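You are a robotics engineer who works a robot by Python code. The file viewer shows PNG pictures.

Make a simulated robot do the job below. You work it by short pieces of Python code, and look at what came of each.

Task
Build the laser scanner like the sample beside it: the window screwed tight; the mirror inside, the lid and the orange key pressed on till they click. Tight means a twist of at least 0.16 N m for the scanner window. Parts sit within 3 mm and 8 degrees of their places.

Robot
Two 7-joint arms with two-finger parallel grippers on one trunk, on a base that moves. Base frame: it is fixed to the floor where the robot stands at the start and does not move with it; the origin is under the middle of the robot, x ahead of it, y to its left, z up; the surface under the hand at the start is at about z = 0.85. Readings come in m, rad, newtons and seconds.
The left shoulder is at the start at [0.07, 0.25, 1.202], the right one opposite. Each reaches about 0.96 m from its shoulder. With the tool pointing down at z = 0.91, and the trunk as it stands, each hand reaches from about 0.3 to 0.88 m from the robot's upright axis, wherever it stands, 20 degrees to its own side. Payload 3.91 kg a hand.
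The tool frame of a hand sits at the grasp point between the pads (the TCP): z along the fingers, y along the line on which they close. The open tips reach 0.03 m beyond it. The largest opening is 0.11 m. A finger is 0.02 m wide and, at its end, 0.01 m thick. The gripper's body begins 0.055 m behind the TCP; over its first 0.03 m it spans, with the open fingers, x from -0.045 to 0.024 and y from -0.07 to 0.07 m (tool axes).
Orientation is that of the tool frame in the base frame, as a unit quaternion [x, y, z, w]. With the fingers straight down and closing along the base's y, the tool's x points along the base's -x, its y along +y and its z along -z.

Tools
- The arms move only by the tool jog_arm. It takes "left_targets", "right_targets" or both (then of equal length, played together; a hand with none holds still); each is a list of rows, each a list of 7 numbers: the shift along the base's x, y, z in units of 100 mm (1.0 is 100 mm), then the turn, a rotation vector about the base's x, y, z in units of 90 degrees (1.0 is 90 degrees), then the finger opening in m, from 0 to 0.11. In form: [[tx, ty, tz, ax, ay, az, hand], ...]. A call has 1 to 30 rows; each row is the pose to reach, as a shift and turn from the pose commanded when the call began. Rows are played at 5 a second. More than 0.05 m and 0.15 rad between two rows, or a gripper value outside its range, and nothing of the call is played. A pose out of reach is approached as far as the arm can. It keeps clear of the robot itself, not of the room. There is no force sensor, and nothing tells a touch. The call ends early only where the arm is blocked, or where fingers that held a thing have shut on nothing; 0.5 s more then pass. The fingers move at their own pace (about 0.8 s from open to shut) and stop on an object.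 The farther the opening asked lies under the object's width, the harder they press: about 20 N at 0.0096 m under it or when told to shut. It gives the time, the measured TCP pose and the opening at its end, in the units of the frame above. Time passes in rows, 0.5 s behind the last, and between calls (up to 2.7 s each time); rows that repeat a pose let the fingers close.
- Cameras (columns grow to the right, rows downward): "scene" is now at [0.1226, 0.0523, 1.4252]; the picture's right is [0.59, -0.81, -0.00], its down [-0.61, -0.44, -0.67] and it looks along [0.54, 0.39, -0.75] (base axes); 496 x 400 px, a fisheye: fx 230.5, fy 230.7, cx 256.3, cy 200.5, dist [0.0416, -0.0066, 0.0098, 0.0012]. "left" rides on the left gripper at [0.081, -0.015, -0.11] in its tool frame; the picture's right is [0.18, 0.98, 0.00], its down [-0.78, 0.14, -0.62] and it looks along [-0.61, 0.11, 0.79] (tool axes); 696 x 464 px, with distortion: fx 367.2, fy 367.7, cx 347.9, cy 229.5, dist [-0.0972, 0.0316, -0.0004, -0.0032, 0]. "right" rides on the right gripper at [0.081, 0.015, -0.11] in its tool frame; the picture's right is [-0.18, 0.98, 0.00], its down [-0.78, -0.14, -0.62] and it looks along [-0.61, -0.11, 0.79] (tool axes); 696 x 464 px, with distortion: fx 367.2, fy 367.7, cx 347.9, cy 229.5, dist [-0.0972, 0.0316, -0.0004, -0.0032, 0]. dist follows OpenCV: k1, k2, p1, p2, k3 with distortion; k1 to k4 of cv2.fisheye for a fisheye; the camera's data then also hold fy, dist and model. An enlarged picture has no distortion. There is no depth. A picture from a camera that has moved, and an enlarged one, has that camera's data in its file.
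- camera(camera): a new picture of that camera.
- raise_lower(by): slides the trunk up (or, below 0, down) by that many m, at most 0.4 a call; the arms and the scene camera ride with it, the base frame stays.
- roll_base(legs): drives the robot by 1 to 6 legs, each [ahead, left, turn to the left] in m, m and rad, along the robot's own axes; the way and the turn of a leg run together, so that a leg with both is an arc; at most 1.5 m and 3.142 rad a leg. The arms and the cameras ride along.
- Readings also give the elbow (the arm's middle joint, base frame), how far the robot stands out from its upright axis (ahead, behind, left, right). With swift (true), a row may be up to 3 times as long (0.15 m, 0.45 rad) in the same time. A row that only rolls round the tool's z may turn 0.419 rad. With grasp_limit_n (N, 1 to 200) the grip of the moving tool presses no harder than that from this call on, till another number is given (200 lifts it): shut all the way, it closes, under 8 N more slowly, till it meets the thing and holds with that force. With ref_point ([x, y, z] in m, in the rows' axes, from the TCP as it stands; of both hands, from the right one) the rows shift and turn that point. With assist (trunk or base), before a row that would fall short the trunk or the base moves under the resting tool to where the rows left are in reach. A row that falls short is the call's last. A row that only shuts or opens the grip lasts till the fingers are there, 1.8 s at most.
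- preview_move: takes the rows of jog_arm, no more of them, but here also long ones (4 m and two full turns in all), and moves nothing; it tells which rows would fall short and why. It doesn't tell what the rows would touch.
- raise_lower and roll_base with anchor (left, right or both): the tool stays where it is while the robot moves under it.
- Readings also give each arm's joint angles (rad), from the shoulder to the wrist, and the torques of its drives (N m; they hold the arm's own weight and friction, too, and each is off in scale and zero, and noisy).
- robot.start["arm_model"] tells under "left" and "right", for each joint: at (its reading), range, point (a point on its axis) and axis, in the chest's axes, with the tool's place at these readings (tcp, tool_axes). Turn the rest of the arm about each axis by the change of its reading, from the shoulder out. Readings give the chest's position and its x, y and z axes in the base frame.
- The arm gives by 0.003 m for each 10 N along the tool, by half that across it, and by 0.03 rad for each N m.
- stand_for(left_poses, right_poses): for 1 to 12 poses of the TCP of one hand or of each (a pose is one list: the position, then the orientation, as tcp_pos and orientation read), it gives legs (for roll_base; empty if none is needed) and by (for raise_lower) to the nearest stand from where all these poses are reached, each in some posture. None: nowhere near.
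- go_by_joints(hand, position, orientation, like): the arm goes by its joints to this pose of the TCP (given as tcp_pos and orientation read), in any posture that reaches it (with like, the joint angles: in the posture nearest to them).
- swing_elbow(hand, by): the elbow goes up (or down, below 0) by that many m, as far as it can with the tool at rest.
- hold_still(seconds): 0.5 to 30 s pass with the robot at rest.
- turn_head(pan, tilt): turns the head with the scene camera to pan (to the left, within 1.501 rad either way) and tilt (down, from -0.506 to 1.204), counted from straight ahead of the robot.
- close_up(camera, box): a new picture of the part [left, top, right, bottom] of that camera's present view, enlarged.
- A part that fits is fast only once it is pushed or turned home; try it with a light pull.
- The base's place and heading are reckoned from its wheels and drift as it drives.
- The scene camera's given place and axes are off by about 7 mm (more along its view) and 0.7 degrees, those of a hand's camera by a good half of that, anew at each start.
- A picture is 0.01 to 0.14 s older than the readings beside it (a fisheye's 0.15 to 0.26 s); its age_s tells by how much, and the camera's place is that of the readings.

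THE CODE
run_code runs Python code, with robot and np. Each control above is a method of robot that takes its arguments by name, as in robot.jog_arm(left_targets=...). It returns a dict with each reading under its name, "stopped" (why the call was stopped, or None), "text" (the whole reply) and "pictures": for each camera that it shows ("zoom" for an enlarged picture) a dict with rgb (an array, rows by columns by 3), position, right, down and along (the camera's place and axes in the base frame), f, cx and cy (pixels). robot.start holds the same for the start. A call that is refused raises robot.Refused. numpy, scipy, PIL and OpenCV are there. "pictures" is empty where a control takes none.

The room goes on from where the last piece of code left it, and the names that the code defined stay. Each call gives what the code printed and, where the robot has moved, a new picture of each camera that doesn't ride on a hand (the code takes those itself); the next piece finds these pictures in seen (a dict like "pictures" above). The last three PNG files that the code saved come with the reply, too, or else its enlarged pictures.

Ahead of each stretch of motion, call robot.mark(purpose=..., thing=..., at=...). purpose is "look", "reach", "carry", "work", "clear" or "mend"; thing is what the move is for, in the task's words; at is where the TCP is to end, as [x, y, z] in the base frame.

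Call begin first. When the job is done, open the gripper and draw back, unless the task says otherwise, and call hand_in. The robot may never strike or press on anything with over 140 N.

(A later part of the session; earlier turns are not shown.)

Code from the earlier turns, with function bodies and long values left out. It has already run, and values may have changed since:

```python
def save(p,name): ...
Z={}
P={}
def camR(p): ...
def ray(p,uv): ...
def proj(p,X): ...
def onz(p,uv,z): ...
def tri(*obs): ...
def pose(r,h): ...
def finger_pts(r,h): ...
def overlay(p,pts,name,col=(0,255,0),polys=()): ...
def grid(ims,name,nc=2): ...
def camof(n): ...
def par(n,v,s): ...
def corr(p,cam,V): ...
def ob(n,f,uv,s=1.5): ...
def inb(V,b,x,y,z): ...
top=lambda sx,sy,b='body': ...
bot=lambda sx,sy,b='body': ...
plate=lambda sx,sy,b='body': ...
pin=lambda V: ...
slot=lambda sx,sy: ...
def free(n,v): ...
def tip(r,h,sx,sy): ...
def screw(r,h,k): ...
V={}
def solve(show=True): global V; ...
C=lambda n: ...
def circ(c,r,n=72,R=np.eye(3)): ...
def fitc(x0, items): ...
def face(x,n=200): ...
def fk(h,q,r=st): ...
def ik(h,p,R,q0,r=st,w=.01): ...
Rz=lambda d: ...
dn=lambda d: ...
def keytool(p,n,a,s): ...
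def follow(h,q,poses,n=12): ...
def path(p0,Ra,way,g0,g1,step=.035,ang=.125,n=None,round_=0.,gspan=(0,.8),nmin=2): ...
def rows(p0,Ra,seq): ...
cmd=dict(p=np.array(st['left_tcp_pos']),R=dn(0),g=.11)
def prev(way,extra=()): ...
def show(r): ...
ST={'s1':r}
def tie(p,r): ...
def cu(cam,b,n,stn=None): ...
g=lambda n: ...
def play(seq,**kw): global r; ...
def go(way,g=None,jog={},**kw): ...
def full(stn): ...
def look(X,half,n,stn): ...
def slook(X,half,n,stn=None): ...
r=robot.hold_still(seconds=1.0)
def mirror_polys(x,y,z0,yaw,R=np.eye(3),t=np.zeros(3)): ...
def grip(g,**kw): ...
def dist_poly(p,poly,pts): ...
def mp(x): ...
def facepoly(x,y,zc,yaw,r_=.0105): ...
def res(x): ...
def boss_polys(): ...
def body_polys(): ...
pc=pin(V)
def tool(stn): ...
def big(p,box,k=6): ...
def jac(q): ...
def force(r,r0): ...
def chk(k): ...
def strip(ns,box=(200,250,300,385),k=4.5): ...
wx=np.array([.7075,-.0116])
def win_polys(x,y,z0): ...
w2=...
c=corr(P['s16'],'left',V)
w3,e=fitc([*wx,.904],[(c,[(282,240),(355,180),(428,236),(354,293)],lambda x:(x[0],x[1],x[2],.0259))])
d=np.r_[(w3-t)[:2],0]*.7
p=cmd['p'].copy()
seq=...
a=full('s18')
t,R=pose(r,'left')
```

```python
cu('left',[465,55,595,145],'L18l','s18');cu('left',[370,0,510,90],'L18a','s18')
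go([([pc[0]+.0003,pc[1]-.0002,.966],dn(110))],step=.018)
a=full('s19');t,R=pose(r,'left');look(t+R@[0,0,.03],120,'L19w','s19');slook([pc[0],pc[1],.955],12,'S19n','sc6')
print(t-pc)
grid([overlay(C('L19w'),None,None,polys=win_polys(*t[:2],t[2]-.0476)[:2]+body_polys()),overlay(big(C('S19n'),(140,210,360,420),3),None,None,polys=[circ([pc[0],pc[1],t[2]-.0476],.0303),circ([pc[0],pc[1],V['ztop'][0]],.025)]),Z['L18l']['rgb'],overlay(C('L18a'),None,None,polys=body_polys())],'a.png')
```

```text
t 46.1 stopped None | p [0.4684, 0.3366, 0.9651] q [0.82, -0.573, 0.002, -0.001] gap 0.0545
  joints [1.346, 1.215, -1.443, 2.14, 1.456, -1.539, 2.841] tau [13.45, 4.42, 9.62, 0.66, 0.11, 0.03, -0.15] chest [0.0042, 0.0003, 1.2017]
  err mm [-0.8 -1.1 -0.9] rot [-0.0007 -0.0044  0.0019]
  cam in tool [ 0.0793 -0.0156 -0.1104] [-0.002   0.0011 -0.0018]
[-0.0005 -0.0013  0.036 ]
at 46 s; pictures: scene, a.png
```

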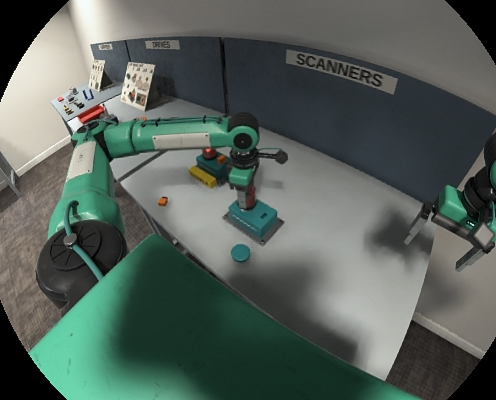

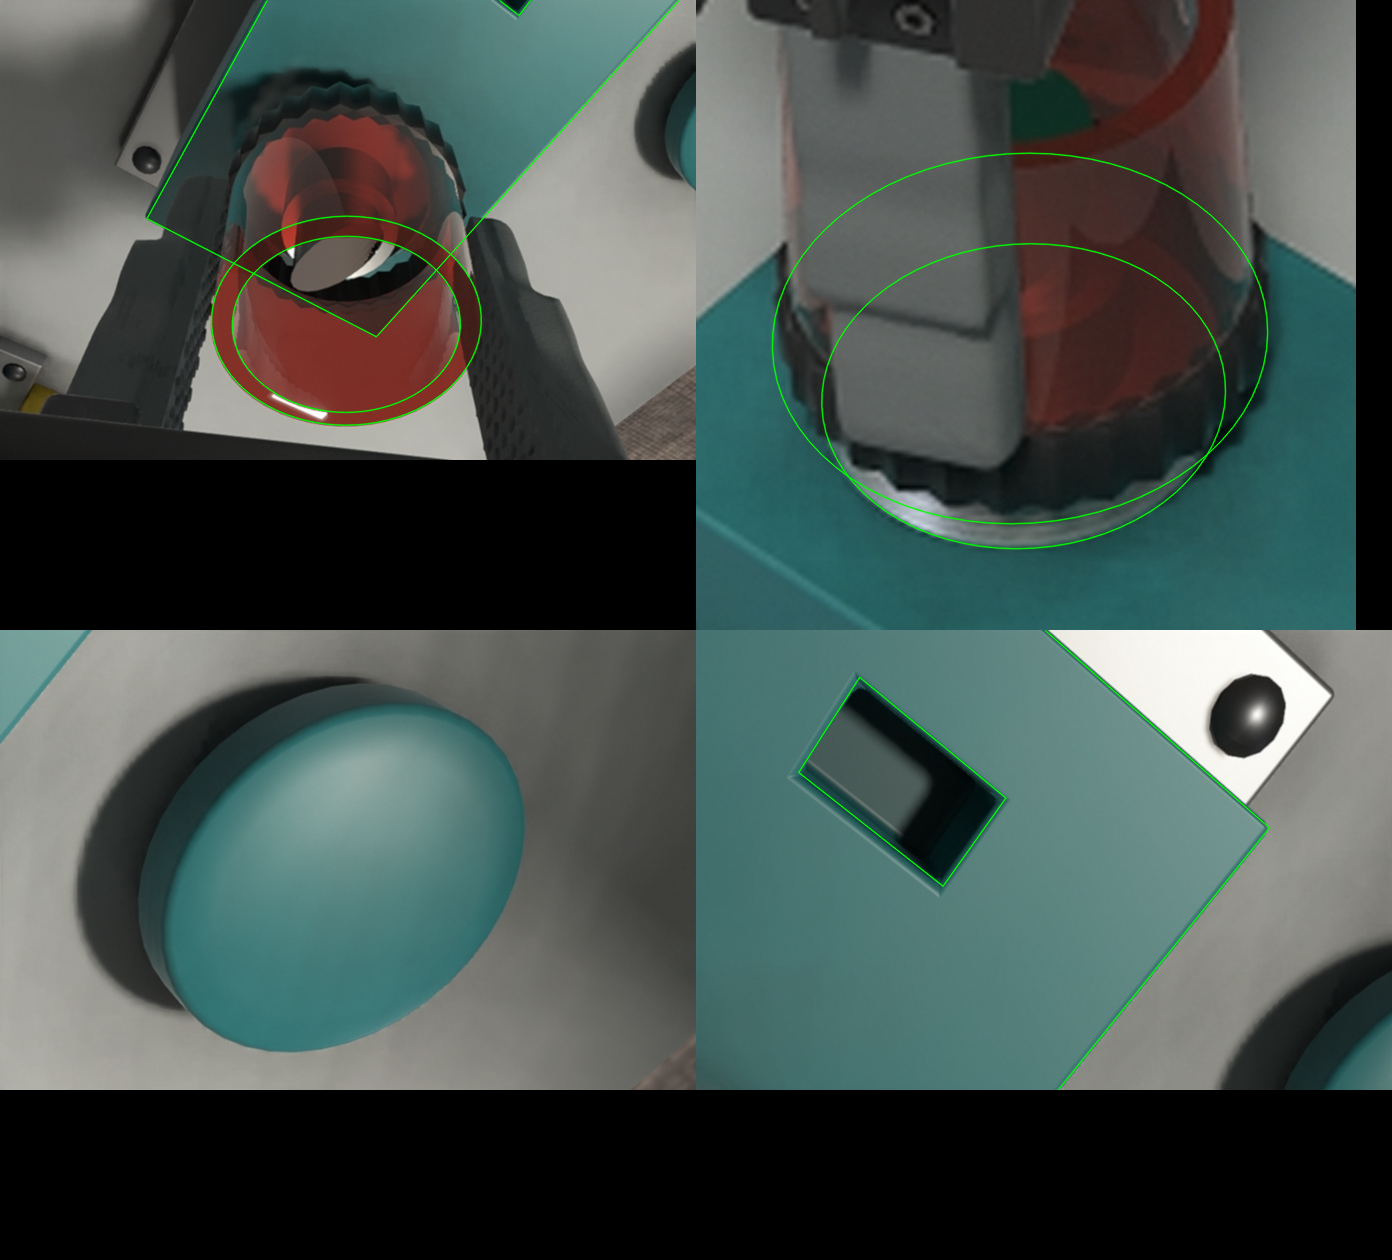

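```python
p=cmd['p']+[.0004,.0009,0]
play([(np.array([p[0],p[1],z]),cmd['R'],0) for z in(.9645,.962,.9595,.9575,.956)]);print('force',force(r,ST['s19']))
a=full('s20');t,R=pose(r,'left');look(t+R@[0,0,.03],120,'L20w','s20');slook([pc[0],pc[1],.955],12,'S20n','sc6')
print(t-pc,'ring bottom',t[2]-.0476)
grid([overlay(C('L20w'),None,None,polys=win_polys(*t[:2],t[2]-.0476)[:2]+body_polys()),overlay(big(C('S20n'),(140,210,360,420),3),None,None,polys=[circ([pc[0],pc[1],V['ztop'][0]],.0303)])],'a.png')
```

```text
t 47.4 stopped None | p [0.4688, 0.3374, 0.9628] q [0.82, -0.573, 0.002, -0.001] gap 0.0545
  joints [1.339, 1.215, -1.443, 2.131, 1.45, -1.534, 2.834] tau [8.03, 2.45, 5.63, 0.76, 0.0, 0.66, -0.06] chest [0.0016, -0.0003, 1.2022]
  err mm [-0.8 -1.2  6.8] rot [-0.0007 -0.0044  0.0019]
force [  2.2  -2.8 -13.9]
  cam in tool [ 0.0793 -0.0154 -0.1097] [-0.0028 -0.0016 -0.0003]
[-0.0001 -0.0005  0.0337] ring bottom 0.9152
at 47 s; pictures: scene, a.png
```

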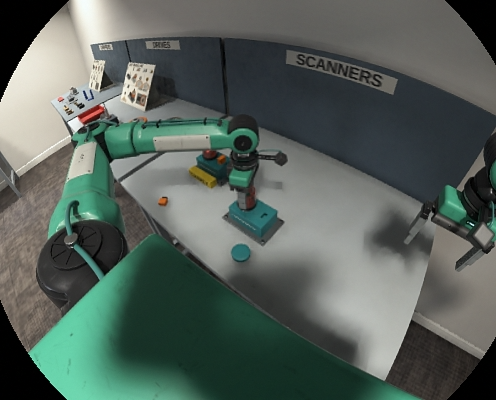

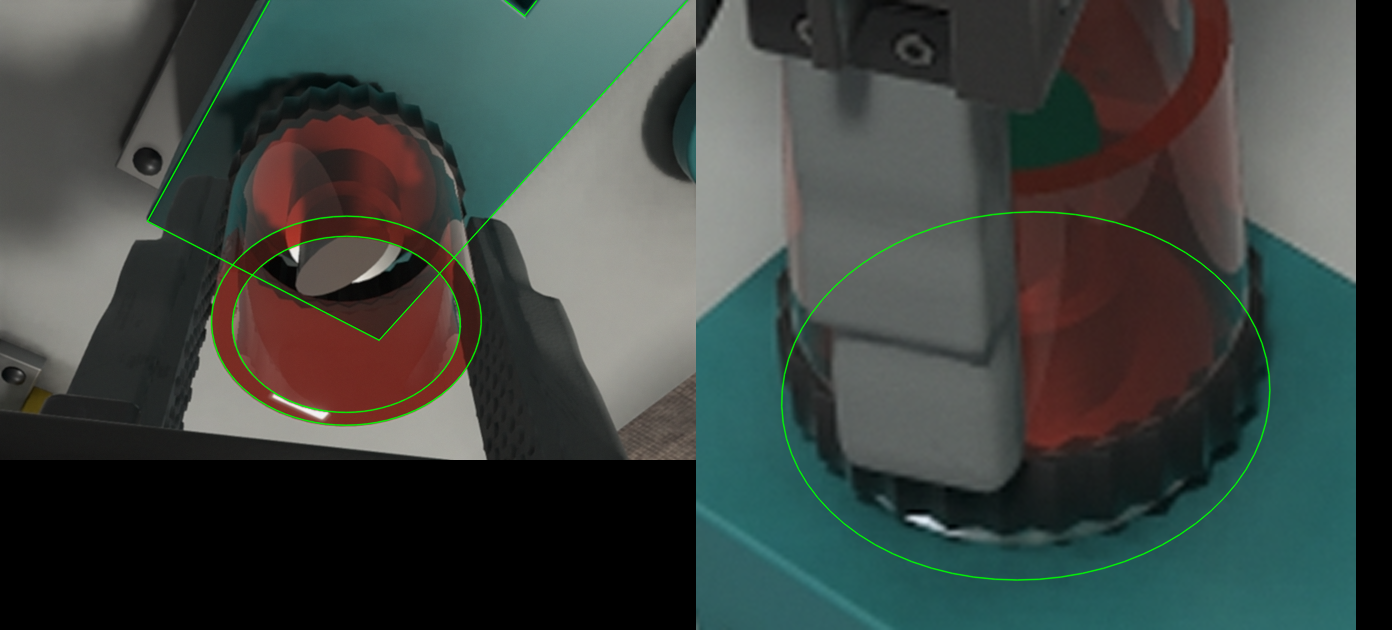

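```python
yaw=110
def turn(total,z=None,stepdeg=16):
    global yaw
    p=cmd['p'].copy()
    if z is not None: p[2]=z
    n=int(np.ceil(abs(total)/stepdeg+1.2));v=np.array([min(1,(i+1)/2.5,(n-i)/2.5) for i in range(n)]);u=np.cumsum(v)/v.sum()*total
    seq=[(p,dn(yaw+x),cmd['g']) for x in u];yaw+=total
    return play(seq)
robot.mark(purpose='work',thing='window',at=[cmd['p'][0],cmd['p'][1],.954])
turn(-150,z=.957);print('force',force(r,ST['s19']))
def wchk(k):
    full('s%d'%k);t,R=pose(r,'left');look(t+R@[0,0,.03],120,'L%dw'%k,'s%d'%k);slook([pc[0],pc[1],.955],12,'S%dn'%k,'sc6')
    print(t-pc,'ring bottom',t[2]-.0476)
    grid([overlay(C('L%dw'%k),None,None,polys=win_polys(*t[:2],t[2]-.0476)[:2]+body_polys()),overlay(big(C('S%dn'%k),(140,210,360,420),3),None,None,polys=[circ([pc[0],pc[1],V['ztop'][0]],.0303)])],'a.png')
wchk(21)
```

```text
t 50.2 stopped None | p [0.4691, 0.3378, 0.9611] q [0.342, 0.94, 0.0, -0.001] gap 0.0545
  joints [1.382, 1.215, -1.494, 2.128, 1.461, -1.52, 0.215] tau [8.21, 2.84, 5.27, 0.34, 0.15, 0.19, -0.17] chest [0.002, -0.0004, 1.2017]
  err mm [-0.5 -0.8  4.1] rot [0.0007 0.0019 0.0002]
force [  0.4  -1.2 -13.3]
  cam in tool [ 0.0807 -0.0127 -0.1091] [ 0.0002  0.     -0.0002]
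[ 0.0002 -0.0001  0.032 ] ring bottom 0.9135
at 50 s; pictures: scene, a.png
```

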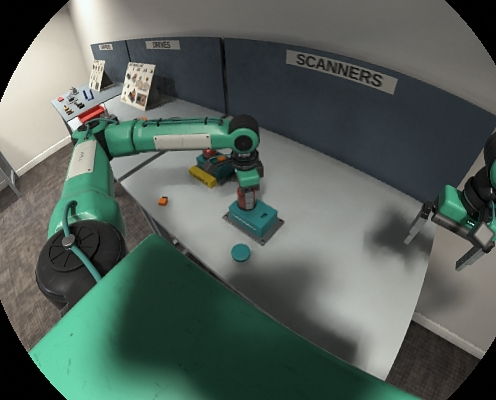

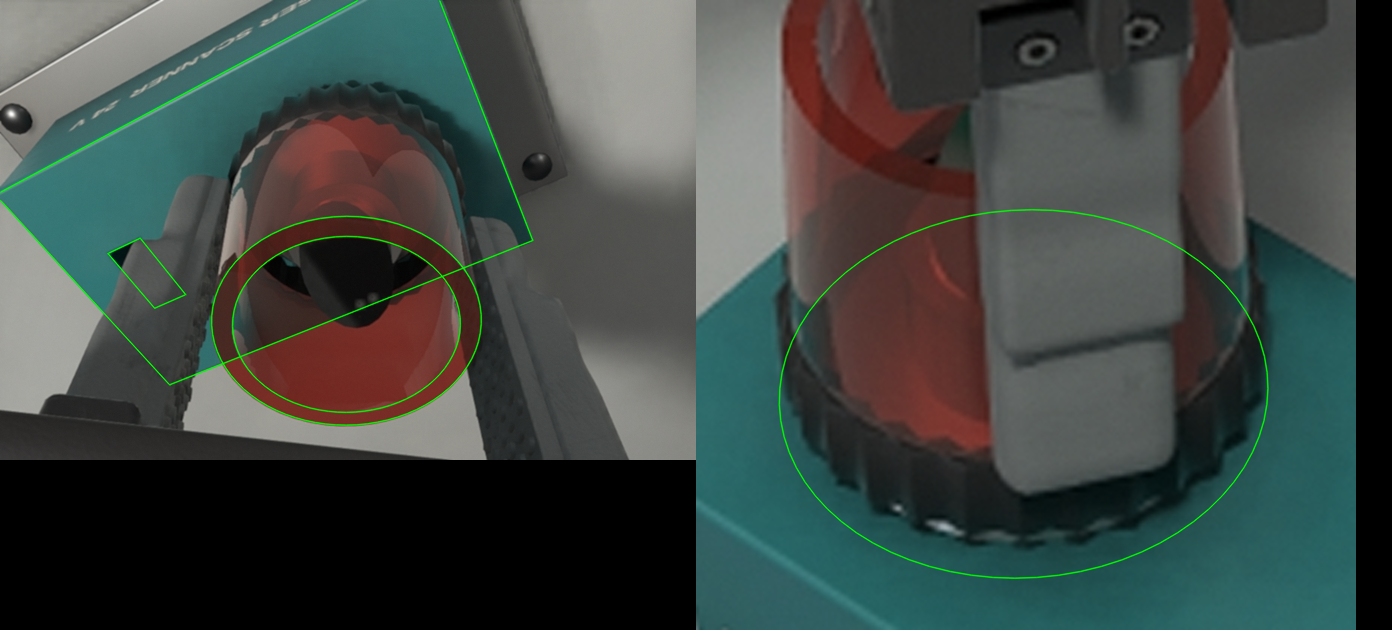

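```python
turn(-176,z=.9565);print('force',force(r,ST['s19']))
wchk(22)
sc=inb(V,'samp',0,V['pin'][1],0);z0=V['ztop'][0]
sp=[circ([sc[0],sc[1],z0],.0303),circ([sc[0],sc[1],z0+.054],.026),np.array([top(a_,b_,'samp')(V) for a_,b_ in[(-1,-1),(-1,1),(1,1),(1,-1)]])]
grid([overlay(C('Lsamplehead'),None,None,polys=sp),overlay(big(C('Ssamplehead'),(130,130,360,360),3),None,None,polys=sp)],'b.png')
```

```text
t 53.1 stopped None | p [0.4697, 0.3383, 0.9599] q [0.951, -0.308, 0.001, -0.001] gap 0.0545
  joints [1.422, 1.216, -1.546, 2.131, 1.463, -1.499, -2.848] tau [10.93, 2.24, 7.86, -0.61, -0.52, 0.55, -0.17] chest [0.0019, -0.0001, 1.2023]
  err mm [ 0.1 -0.3  3.4] rot [ 0.0013 -0.0025  0.0019]
force [ 4.4 -0.8 -8.5]
  cam in tool [ 0.0787 -0.0157 -0.1097] [-0.0014 -0.0012 -0.0018]
[0.0008 0.0004 0.0308] ring bottom 0.9123
at 53 s; pictures: scene, a.png, b.png
```

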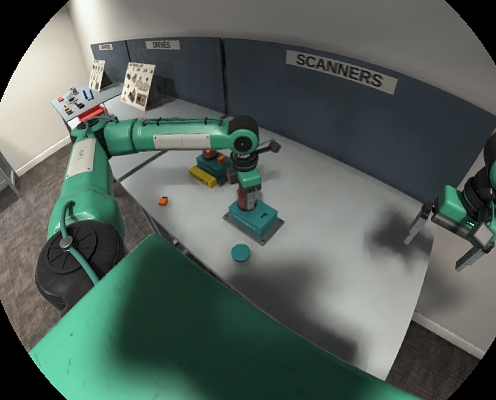

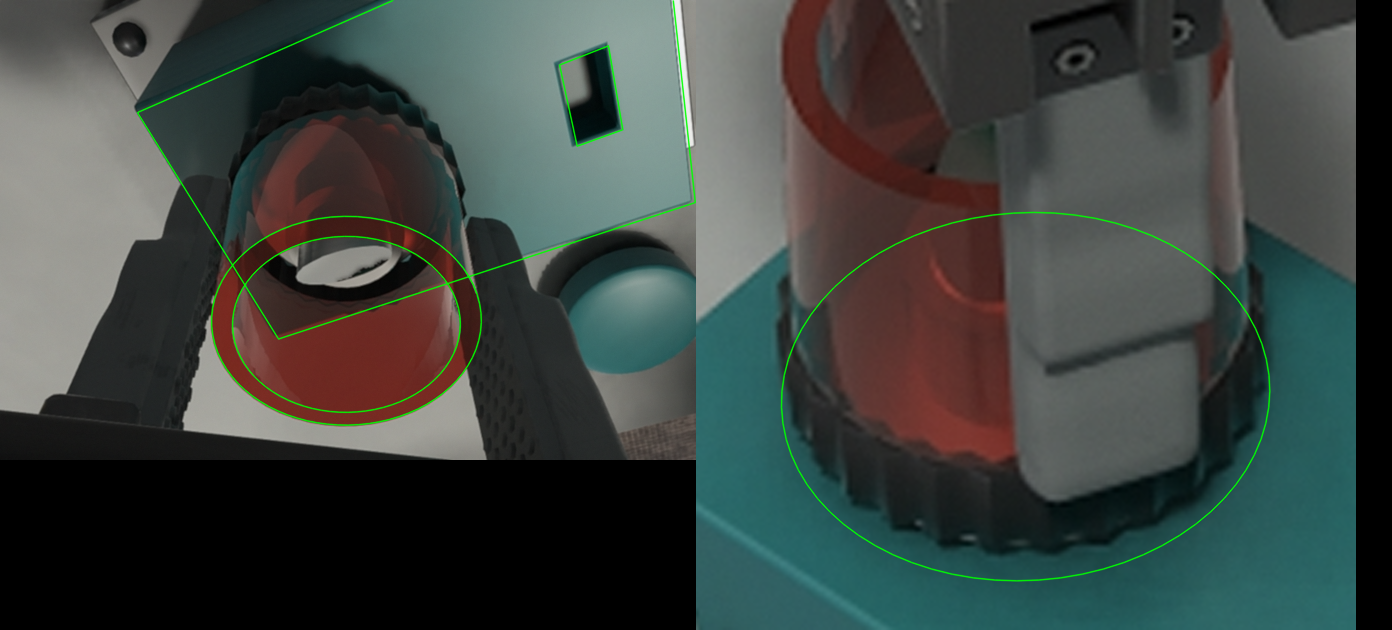

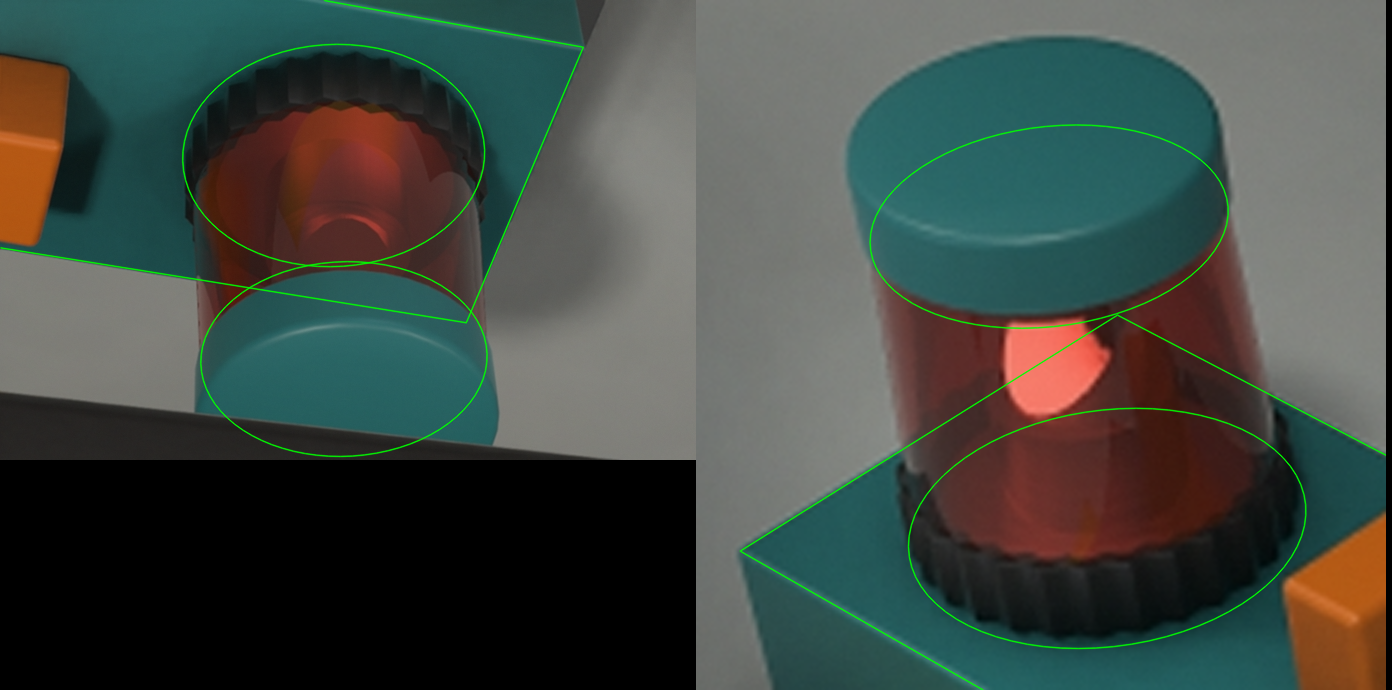

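```python
def rewind(to,z):
    global yaw
    p=cmd['p'].copy();p[2]=z
    total=to-yaw;n=int(np.ceil(abs(total)/22+1.2));v=np.array([min(1,(i+1)/2.5,(n-i)/2.5) for i in range(n)]);u=np.cumsum(v)/v.sum()*total
    seq=[(p,dn(yaw),.05),(p,dn(yaw),.068)]+[(p,dn(yaw+x),.068) for x in u]+[(p,dn(to),0.)];yaw=to
    return play(seq)
robot.mark(purpose='work',thing='window',at=[cmd['p'][0],cmd['p'][1],.957])
rewind(110,.9597);r_free=r
turn(-170,z=.957);print('force',force(r,r_free))
wchk(23)
```

```text
t 58.1 stopped None | p [0.4683, 0.3394, 0.9595] q [0.82, -0.572, 0.0, 0.001] gap 0.0536
  joints [1.365, 1.218, -1.477, 2.131, 1.457, -1.524, 2.836] tau [14.05, 3.37, 10.19, -0.52, -0.3, 0.06, -0.14] chest [0.0032, 0.0013, 1.2015]
  err mm [-1.3  0.8 -0.2] rot [-0.0016  0.0011  0.0036]
t 60.9 stopped None | p [0.4699, 0.338, 0.9581] q [0.5, 0.866, 0.002, 0.0] gap 0.0536
  joints [1.386, 1.213, -1.508, 2.129, 1.454, -1.51, -0.131] tau [12.53, 3.39, 8.98, -0.83, -0.44, 0.1, -0.09] chest [0.0032, -0.0008, 1.203]
  err mm [ 0.3 -0.6  1.1] rot [ 0.0035 -0.002  -0.    ]
force [ 0.7  0.2 -4. ]
  cam in tool [ 0.0809 -0.0134 -0.1107] [ 0.0025 -0.0025 -0.0013]
[0.001  0.0001 0.029 ] ring bottom 0.9105
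at 61 s; pictures: scene, a.png
```

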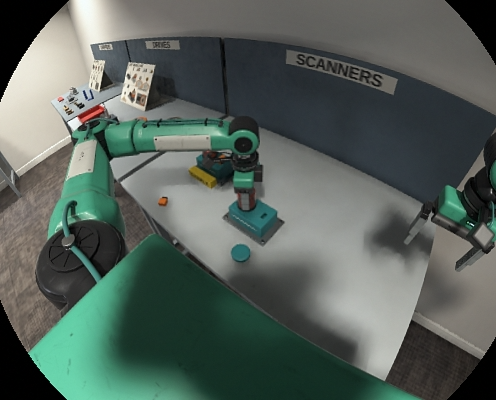

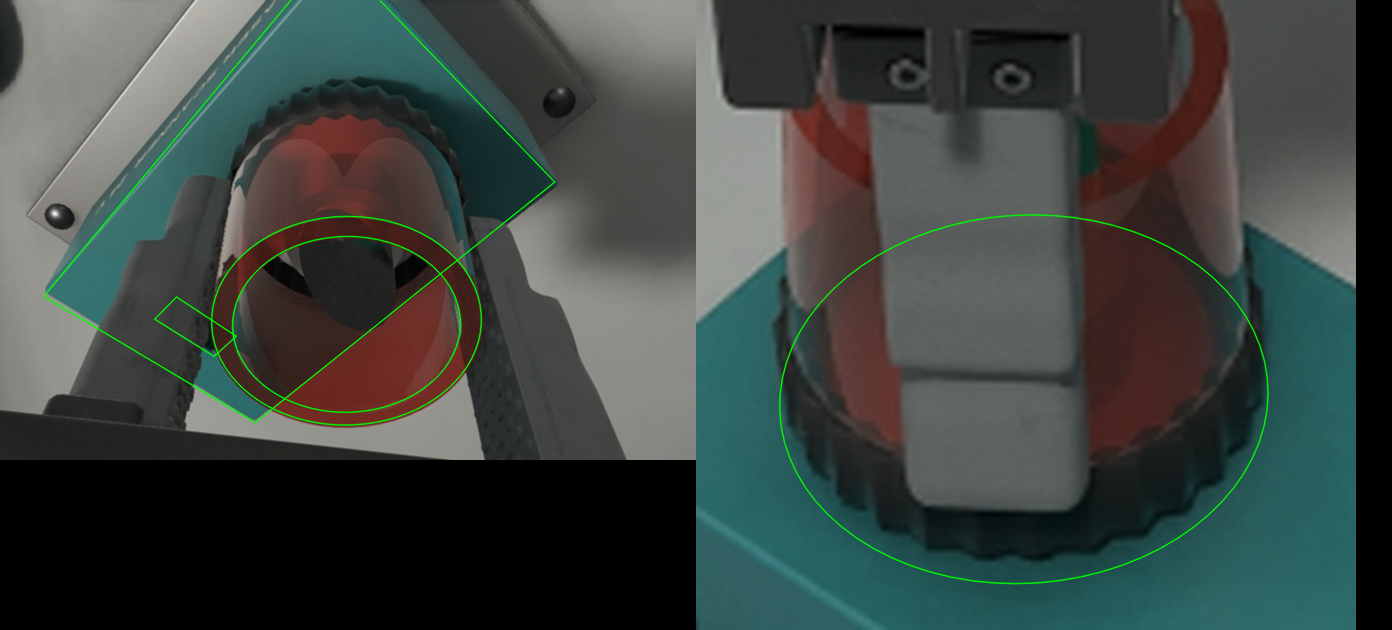

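```python
def twist(): return -(r['left_joint torques'][6]+.11)
for z in(.9565,.956):
    turn(-79,z=z);print('twist',twist(),'force',force(r,r_free))
    if twist()>.2 or r['stopped']: break
wchk(24)
```

```text
t 62.6 stopped None | p [0.4685, 0.3366, 0.9589] q [0.937, 0.351, 0.001, 0.001] gap 0.0536
  joints [1.412, 1.218, -1.541, 2.133, 1.459, -1.496, -1.508] tau [11.91, 3.27, 8.59, -0.83, -0.44, -0.36, -0.09] chest [0.0034, -0.001, 1.2028]
  err mm [-1.1 -2.   2.4] rot [-0.0012 -0.0026  0.0013]
twist -0.020000000000000004 force [-0.7  1.7 -4.3]
t 64.4 stopped None | p [0.4672, 0.3386, 0.958] q [0.945, -0.326, 0.0, 0.002] gap 0.0536
  joints [1.436, 1.218, -1.567, 2.129, 1.466, -1.489, -2.889] tau [11.97, 2.8, 8.99, -0.62, -0.4, 0.27, -0.11] chest [0.0024, 0.0002, 1.2012]
  err mm [-2.4  0.   2. ] rot [-0.0038  0.0013 -0.0012]
twist -0.0 force [ 1.  -0.8 -4.9]
  cam in tool [ 0.0813 -0.0164 -0.1093] [ 0.0016 -0.001  -0.0002]
[-0.0017  0.0007  0.0289] ring bottom 0.9104
at 64 s; pictures: scene, a.png
```

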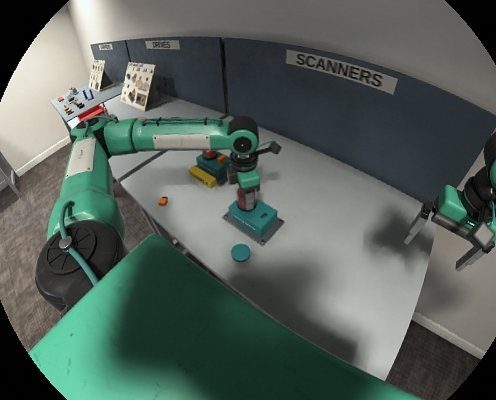

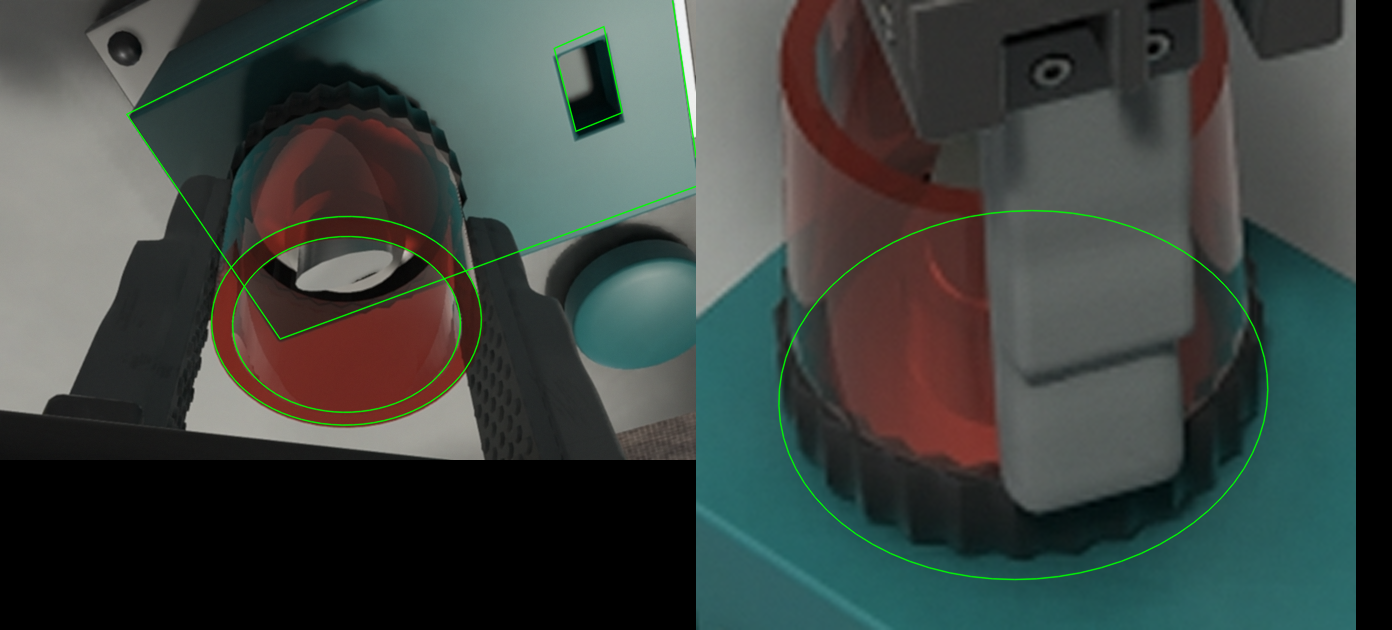

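```python
robot.mark(purpose='work',thing='window',at=[cmd['p'][0],cmd['p'][1],.956])
rewind(110,.958);r_free=r
for d,z in((-110,.9562),(-74,.956),(-72,.9557),(-72,.9555)):
    turn(d,z=z);print('twist',twist(),'force',force(r,r_free))
    if twist()>.15 or r['stopped']: break
wchk(25);print(yaw)
```

```text
t 69.4 stopped None | p [0.4683, 0.3371, 0.9575] q [0.819, -0.573, -0.003, 0.0] gap 0.0543
  joints [1.375, 1.213, -1.491, 2.129, 1.457, -1.522, 2.838] tau [14.01, 3.42, 10.02, -0.09, -0.53, 0.1, -0.14] chest [0.0037, 0.0005, 1.1993]
  err mm [-1.3 -1.5 -0.5] rot [0.0034 0.0049 0.0008]
t 71.6 stopped None | p [0.4686, 0.3379, 0.9563] q [0.002, 1.0, 0.002, 0.0] gap 0.0543
  joints [1.354, 1.215, -1.484, 2.131, 1.44, -1.513, 0.913] tau [12.65, 5.07, 8.99, -0.49, -0.26, -0.4, -0.11] chest [0.0032, 0.0, 1.2047]
  err mm [-1.  -0.7  0.1] rot [ 0.004  0.    -0.004]
twist -0.0 force [-2.4  1.9 -1.5]
t 73.1 stopped None | p [0.4687, 0.3381, 0.9559] q [0.602, 0.798, 0.002, 0.001] gap 0.0543
  joints [1.429, 1.218, -1.559, 2.133, 1.461, -1.492, -0.375] tau [13.34, 2.56, 9.81, -0.75, -0.28, -0.09, -0.12] chest [0.0033, -0.0003, 1.2005]
  err mm [-0.9 -0.5 -0.1] rot [ 0.002  -0.004  -0.0011]
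twist 0.009999999999999995 force [-0.9  0.1 -0.6]
t 74.6 stopped None | p [0.4699, 0.3381, 0.9569] q [0.956, 0.294, 0.001, 0.001] gap 0.0543
  joints [1.414, 1.218, -1.552, 2.131, 1.456, -1.487, -1.63] tau [12.66, 2.09, 9.03, 0.3, -0.05, 0.03, -0.14] chest [0.0037, 0.0006, 1.2028]
  err mm [ 0.3 -0.5  1.2] rot [-0.0013 -0.0025  0.0033]
twist 0.030000000000000013 force [-1.8 -1.4 -2.2]
t 76.1 stopped None | p [0.4699, 0.3379, 0.9565] q [0.946, -0.325, -0.001, 0.002] gap 0.0543
  joints [1.449, 1.218, -1.585, 2.131, 1.468, -1.482, -2.889] tau [12.99, 3.51, 9.39, 0.6, 0.05, -0.58, -0.14] chest [0.005, 0.0009, 1.2015]
  err mm [ 0.3 -0.7  1. ] rot [-0.0031  0.0032  0.0014]
twist 0.030000000000000013 force [-4.3  0.9  0.7]
  cam in tool [ 0.0799 -0.0157 -0.1092] [-0.0009  0.0015  0.    ]
[0.001  0.     0.0274] ring bottom 0.9089
-218
at 76 s; pictures: scene, a.png
```

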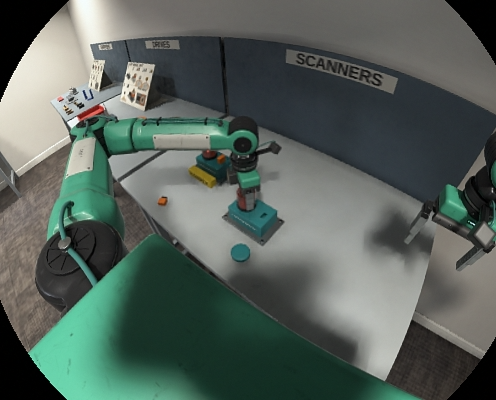

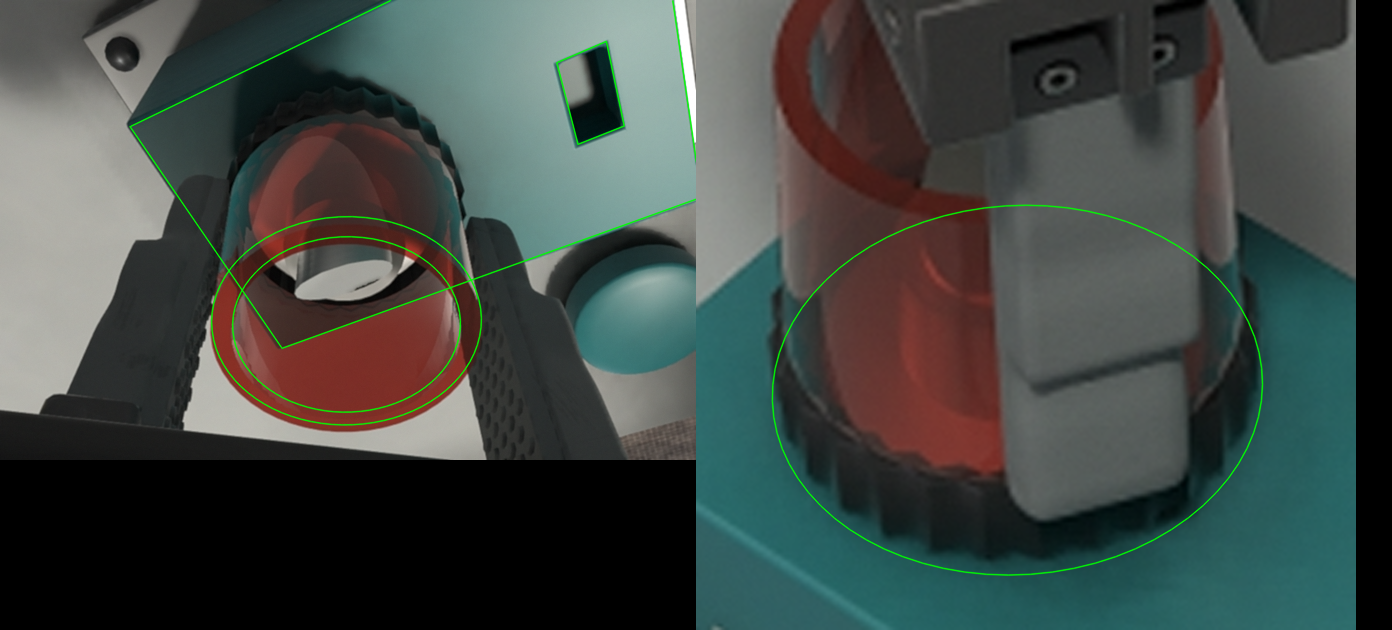

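```python
robot.mark(purpose='work',thing='window',at=[cmd['p'][0],cmd['p'][1],.955])
rewind(110,.9565);r_free=r;full('s26');t,R=pose(r,'left');cu('left',[275,85,425,185],'L26k','s26')
for d,z in((-100,.955),(-45,.9547),(-45,.9545),(-46,.9543),(-46,.954),(-46,.954)):
    turn(d,z=z);print('twist',twist(),'force',force(r,r_free))
    if twist()>.12 or r['stopped']: break
wchk(27);print(yaw);grid([Z['L26k']['rgb'],cu('left',[275,85,425,185],'L27k','s27')],'b.png',1)
```

```text
t 81.1 stopped None | p [0.4695, 0.3386, 0.9573] q [0.82, -0.573, -0.002, 0.002] gap 0.0539
  joints [1.361, 1.216, -1.48, 2.129, 1.456, -1.52, 2.834] tau [14.07, 3.89, 10.23, -0.05, -0.64, 0.11, -0.07] chest [0.0039, 0.0002, 1.2012]
  err mm [-0.1  0.   0.8] rot [-0.001   0.0056  0.0019]
  cam in tool [ 0.0793 -0.0149 -0.1092] [0.0004 0.0021 0.0008]
t 83.2 stopped None | p [0.47, 0.3388, 0.9563] q [-0.093, 0.996, 0.0, 0.0] gap 0.0539
  joints [1.391, 1.216, -1.518, 2.129, 1.454, -1.503, 1.101] tau [12.25, 3.64, 8.3, 0.53, 0.09, -0.63, -0.56] chest [0.0042, 0.0005, 1.202]
  err mm [0.4 0.2 1.3] rot [0.     0.     0.0117]
twist 0.45000000000000007 force [-4.9  0.6 -2.2]
  cam in tool [ 0.0793 -0.0127 -0.1085] [-0.0003  0.0003  0.0019]
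[0.0011 0.0009 0.0272] ring bottom 0.9087000000000001
10
at 83 s; pictures: scene, a.png, b.png
```

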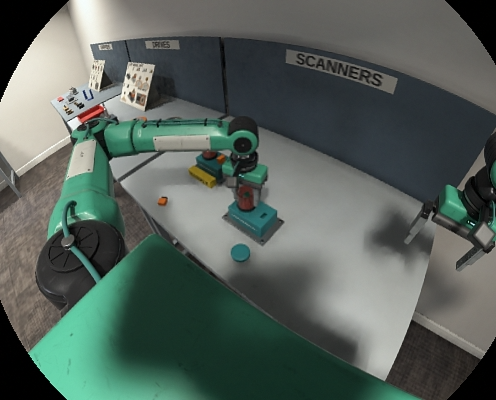

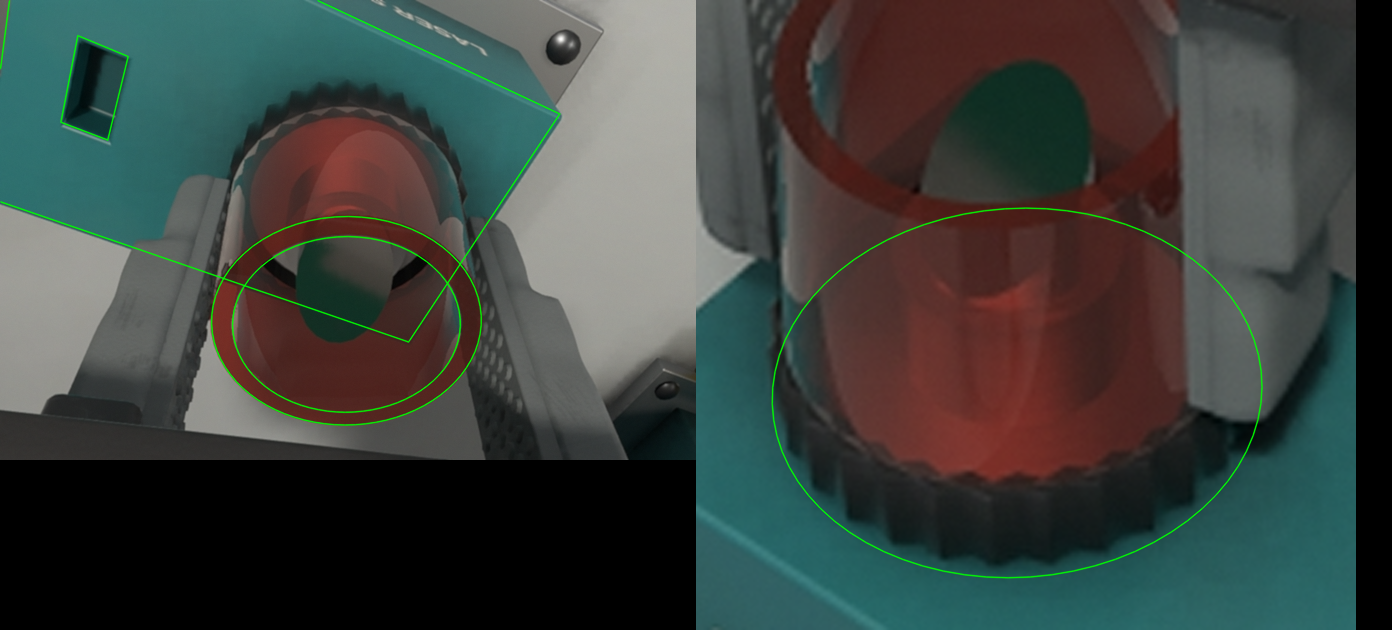

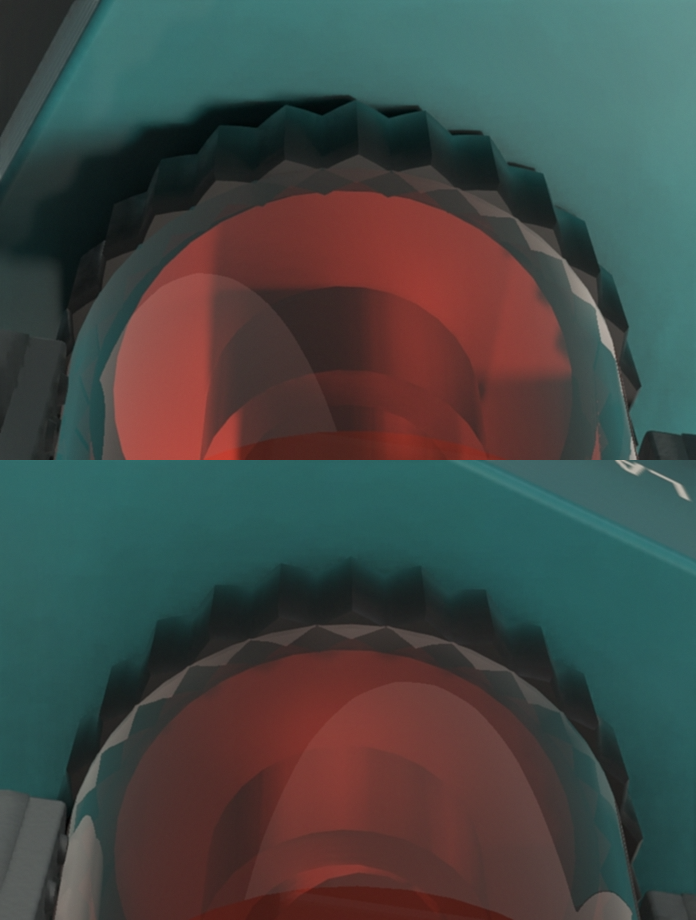

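```python
T_=lambda x:(x[0],x[1],x[3],x[2]);B_=lambda x:(x[0],x[1],x[4],x[2])
l,e=fitc([.35,.272,.026,.867,.854],[(C('Slid'),[(172,232),(185,193),(215,169),(255,160),(295,170),(322,196),(331,228)],T_),
 (C('Slid'),[(185,285),(215,311),(250,319),(290,310),(317,286)],B_),
 (C('Llid'),[(140,2),(200,64),(280,117),(365,140)],T_),(C('Llid'),[(518,10),(516,55),(500,95),(478,115)],B_),
 (C('L18l'),[(490,107),(520,165),(522,230),(490,308),(430,372),(360,410),(290,422),(225,408)],T_),(C('L18l'),[(370,54),(300,66),(230,107),(170,178),(139,265),(150,330)],B_),
 (C('L5l'),[(46,20),(75,110),(150,225),(260,314),(375,346)],T_),(C('L5l'),[(545,5),(572,90),(576,170),(555,245),(520,293)],B_),
 (C('L1l'),[(430,393),(520,376),(620,320),(690,248)],T_),(C('L1l'),[(435,3),(350,78),(295,170),(275,260),(295,335)],B_)])
print('lid',l,e)
sl,e=fitc([.975,.026,.962],[(C('Ssamplehead'),[(181,183),(195,158),(220,146),(250,142),(280,148),(303,168)],lambda x:(sc[0],sc[1],x[0],x[1])),
 (C('Ssamplehead'),[(190,216),(215,233),(245,236),(280,228),(303,210)],lambda x:(sc[0],sc[1],x[2],x[1])),
 (C('Lsamplehead'),[(203,340),(240,300),(290,277),(345,270),(400,277),(450,302),(485,340)],lambda x:(sc[0],sc[1],x[2],x[1]))]);print('sample lid',sl,e)
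def lid_polys(x,y,zt_): return [circ([x,y,zt_],l[2]),circ([x,y,zt_-(l[3]-l[4])],l[2])]
slook([l[0],l[1],.86],12,'t2','sc6')
grid([overlay(C(n),None,None,polys=lid_polys(*l[[0,1,3]])) for n in('L18l','L1l','t2')],'a.png')
```

```text
lid [0.3493 0.2719 0.0267 0.8665 0.8535] 0.39076050894352016
sample lid [0.9752 0.026  0.962 ] 0.46516137045380573
at 83 s; pictures: a.png
```

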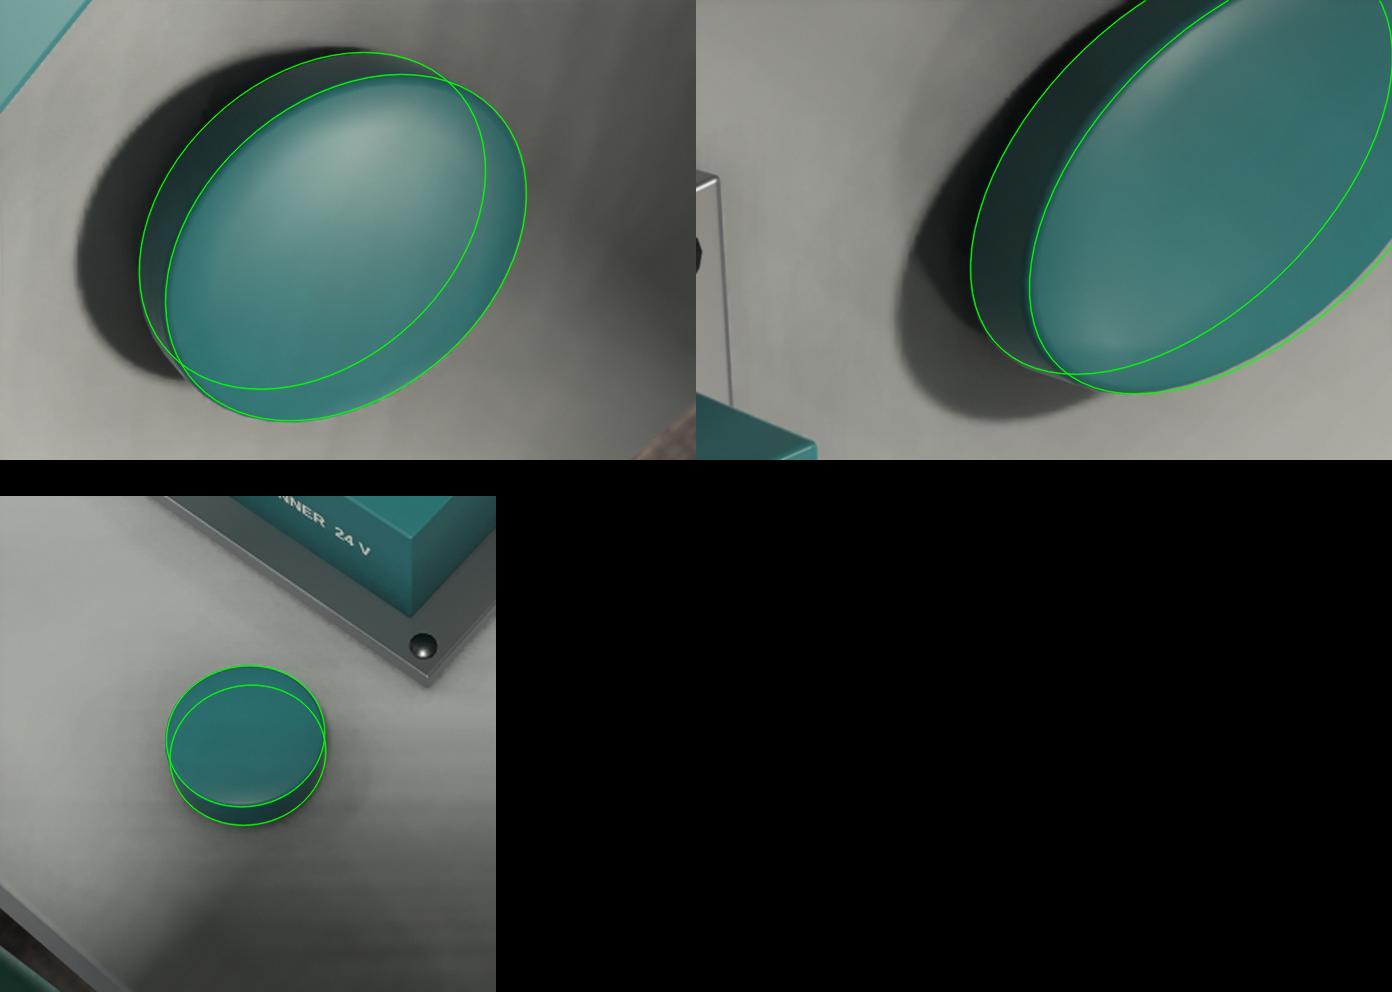

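```python
p=cmd['p'].copy();p[2]=.9563
robot.mark(purpose='clear',thing='window',at=p.tolist())
play([(p,cmd['R'],.078)])
robot.mark(purpose='reach',thing='lid',at=[l[0],l[1],.887])
go([(p+[-.06,-.011,.02],dn(10)),([l[0]+.005,l[1]+.004,.955],dn(10)),([l[0],l[1],.912],dn(10))],round_=.9,step=.028)
a=full('s28');look([l[0],l[1],.86],80,'L28l','s28');slook([pc[0],pc[1],.955],12,'S28n','sc6')
grid([a,overlay(C('L28l'),None,None,polys=lid_polys(*l[[0,1,3]])),Z['S28n']['rgb'],Z['L28l']['rgb']],'a.png')
```

```text
t 83.9 stopped None | p [0.469, 0.3396, 0.9565] q [-0.089, 0.996, 0.0, -0.001] gap 0.0776
  joints [1.393, 1.22, -1.518, 2.129, 1.457, -1.503, 1.089] tau [13.72, 2.47, 9.48, 0.96, 0.21, -0.07, -0.14] chest [0.004, 0.0004, 1.2013]
  err mm [-0.6  1.   0.2] rot [-0.0002  0.002   0.0037]
t 86.1 stopped None | p [0.3492, 0.2716, 0.9122] q [-0.089, 0.996, 0.0, -0.001] gap 0.0776
  joints [1.272, 1.211, -1.621, 2.468, 1.244, -1.449, 1.457] tau [11.27, 4.74, 7.69, 3.27, 0.28, -0.14, -0.14] chest [0.0038, 0.0002, 1.2014]
  err mm [-0.1 -0.3  0.2] rot [-0.0002  0.002   0.0037]
  cam in tool [ 0.0802 -0.0133 -0.1079] [0.0012 0.0013 0.0011]
at 86 s; pictures: scene, a.png
```

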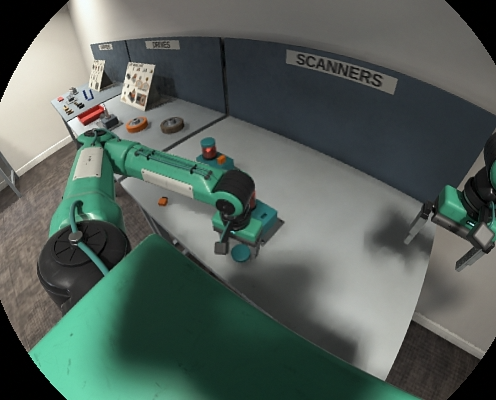

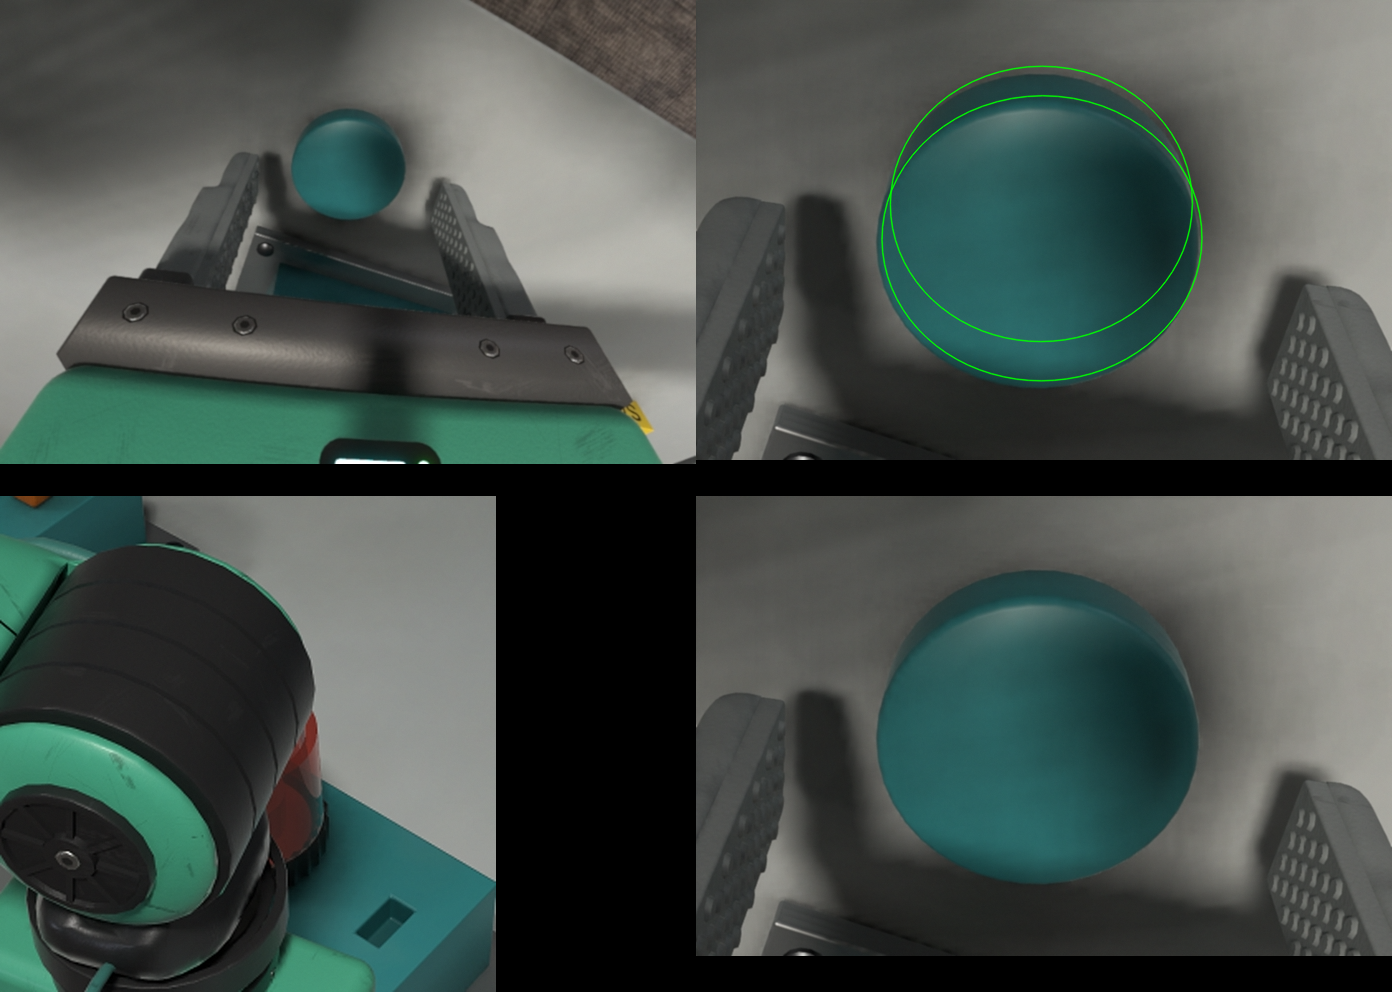

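```python
pl=np.array([l[0]+.001,l[1],.8865])
seq=path(cmd['p'],cmd['R'],[(pl,dn(10))],.078,.07,step=.014)+[(pl,dn(10),0.)]
play(seq);z_lid=r['left_tcp_pos'][2]
assert .049<r['left_finger_gap']<.057
robot.mark(purpose='carry',thing='lid',at=[pc[0],pc[1],.997])
go([([.353,.275,.915],dn(10)),([.385,.297,1.015],dn(10)),([pc[0]-.01,pc[1]-.005,1.025],dn(10)),([pc[0],pc[1],1.005],dn(10))],round_=.8,step=.026)
a=full('s29');t,R=pose(r,'left');look(t+R@[0,0,.05],125,'L29l','s29');slook([pc[0],pc[1],.955],12,'S29n','sc6')
zw=.9085
def lchk(k,zt_):
    pol=lid_polys(t[0],t[1],zt_)+win_polys(pc[0],pc[1],zw)[::2]+body_polys()
    grid([overlay(C('L%dl'%k),None,None,polys=pol),overlay(big(C('S%dn'%k),(130,140,360,400),3),None,None,polys=pol),Z['L%dl'%k]['rgb'],big(C('S%dn'%k),(130,140,360,400),3)['rgb'][:600]],'a.png')
lchk(29,t[2]-z_lid+l[3]);print(t-pc)
```

```text
t 88.0 stopped None | p [0.3497, 0.2712, 0.8885] q [-0.089, 0.996, 0.001, -0.001] gap 0.0527
  joints [1.223, 1.194, -1.646, 2.438, 1.178, -1.417, 1.459] tau [11.32, 5.15, 7.69, 3.45, 0.17, -0.06, -0.09] chest [0.0038, 0.0003, 1.2015]
  err mm [-0.6 -0.7  2. ] rot [0.0018 0.0022 0.0037]
t 90.6 stopped None | p [0.4692, 0.3377, 1.0033] q [-0.089, 0.996, 0.001, -0.001] gap 0.0527
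  joints [1.466, 1.222, -1.466, 2.143, 1.543, -1.597, 1.098] tau [13.78, 1.61, 9.58, 0.61, 0.12, -0.05, -0.05] chest [0.0041, 0.0005, 1.2009]
  err mm [ 0.3 -0.2 -1.7] rot [0.0018 0.0022 0.0037]
  cam in tool [ 0.0808 -0.0134 -0.1102] [-0.0007  0.0006  0.0005]
[ 0.0003 -0.0002  0.0742]
at 91 s; pictures: scene, a.png
```

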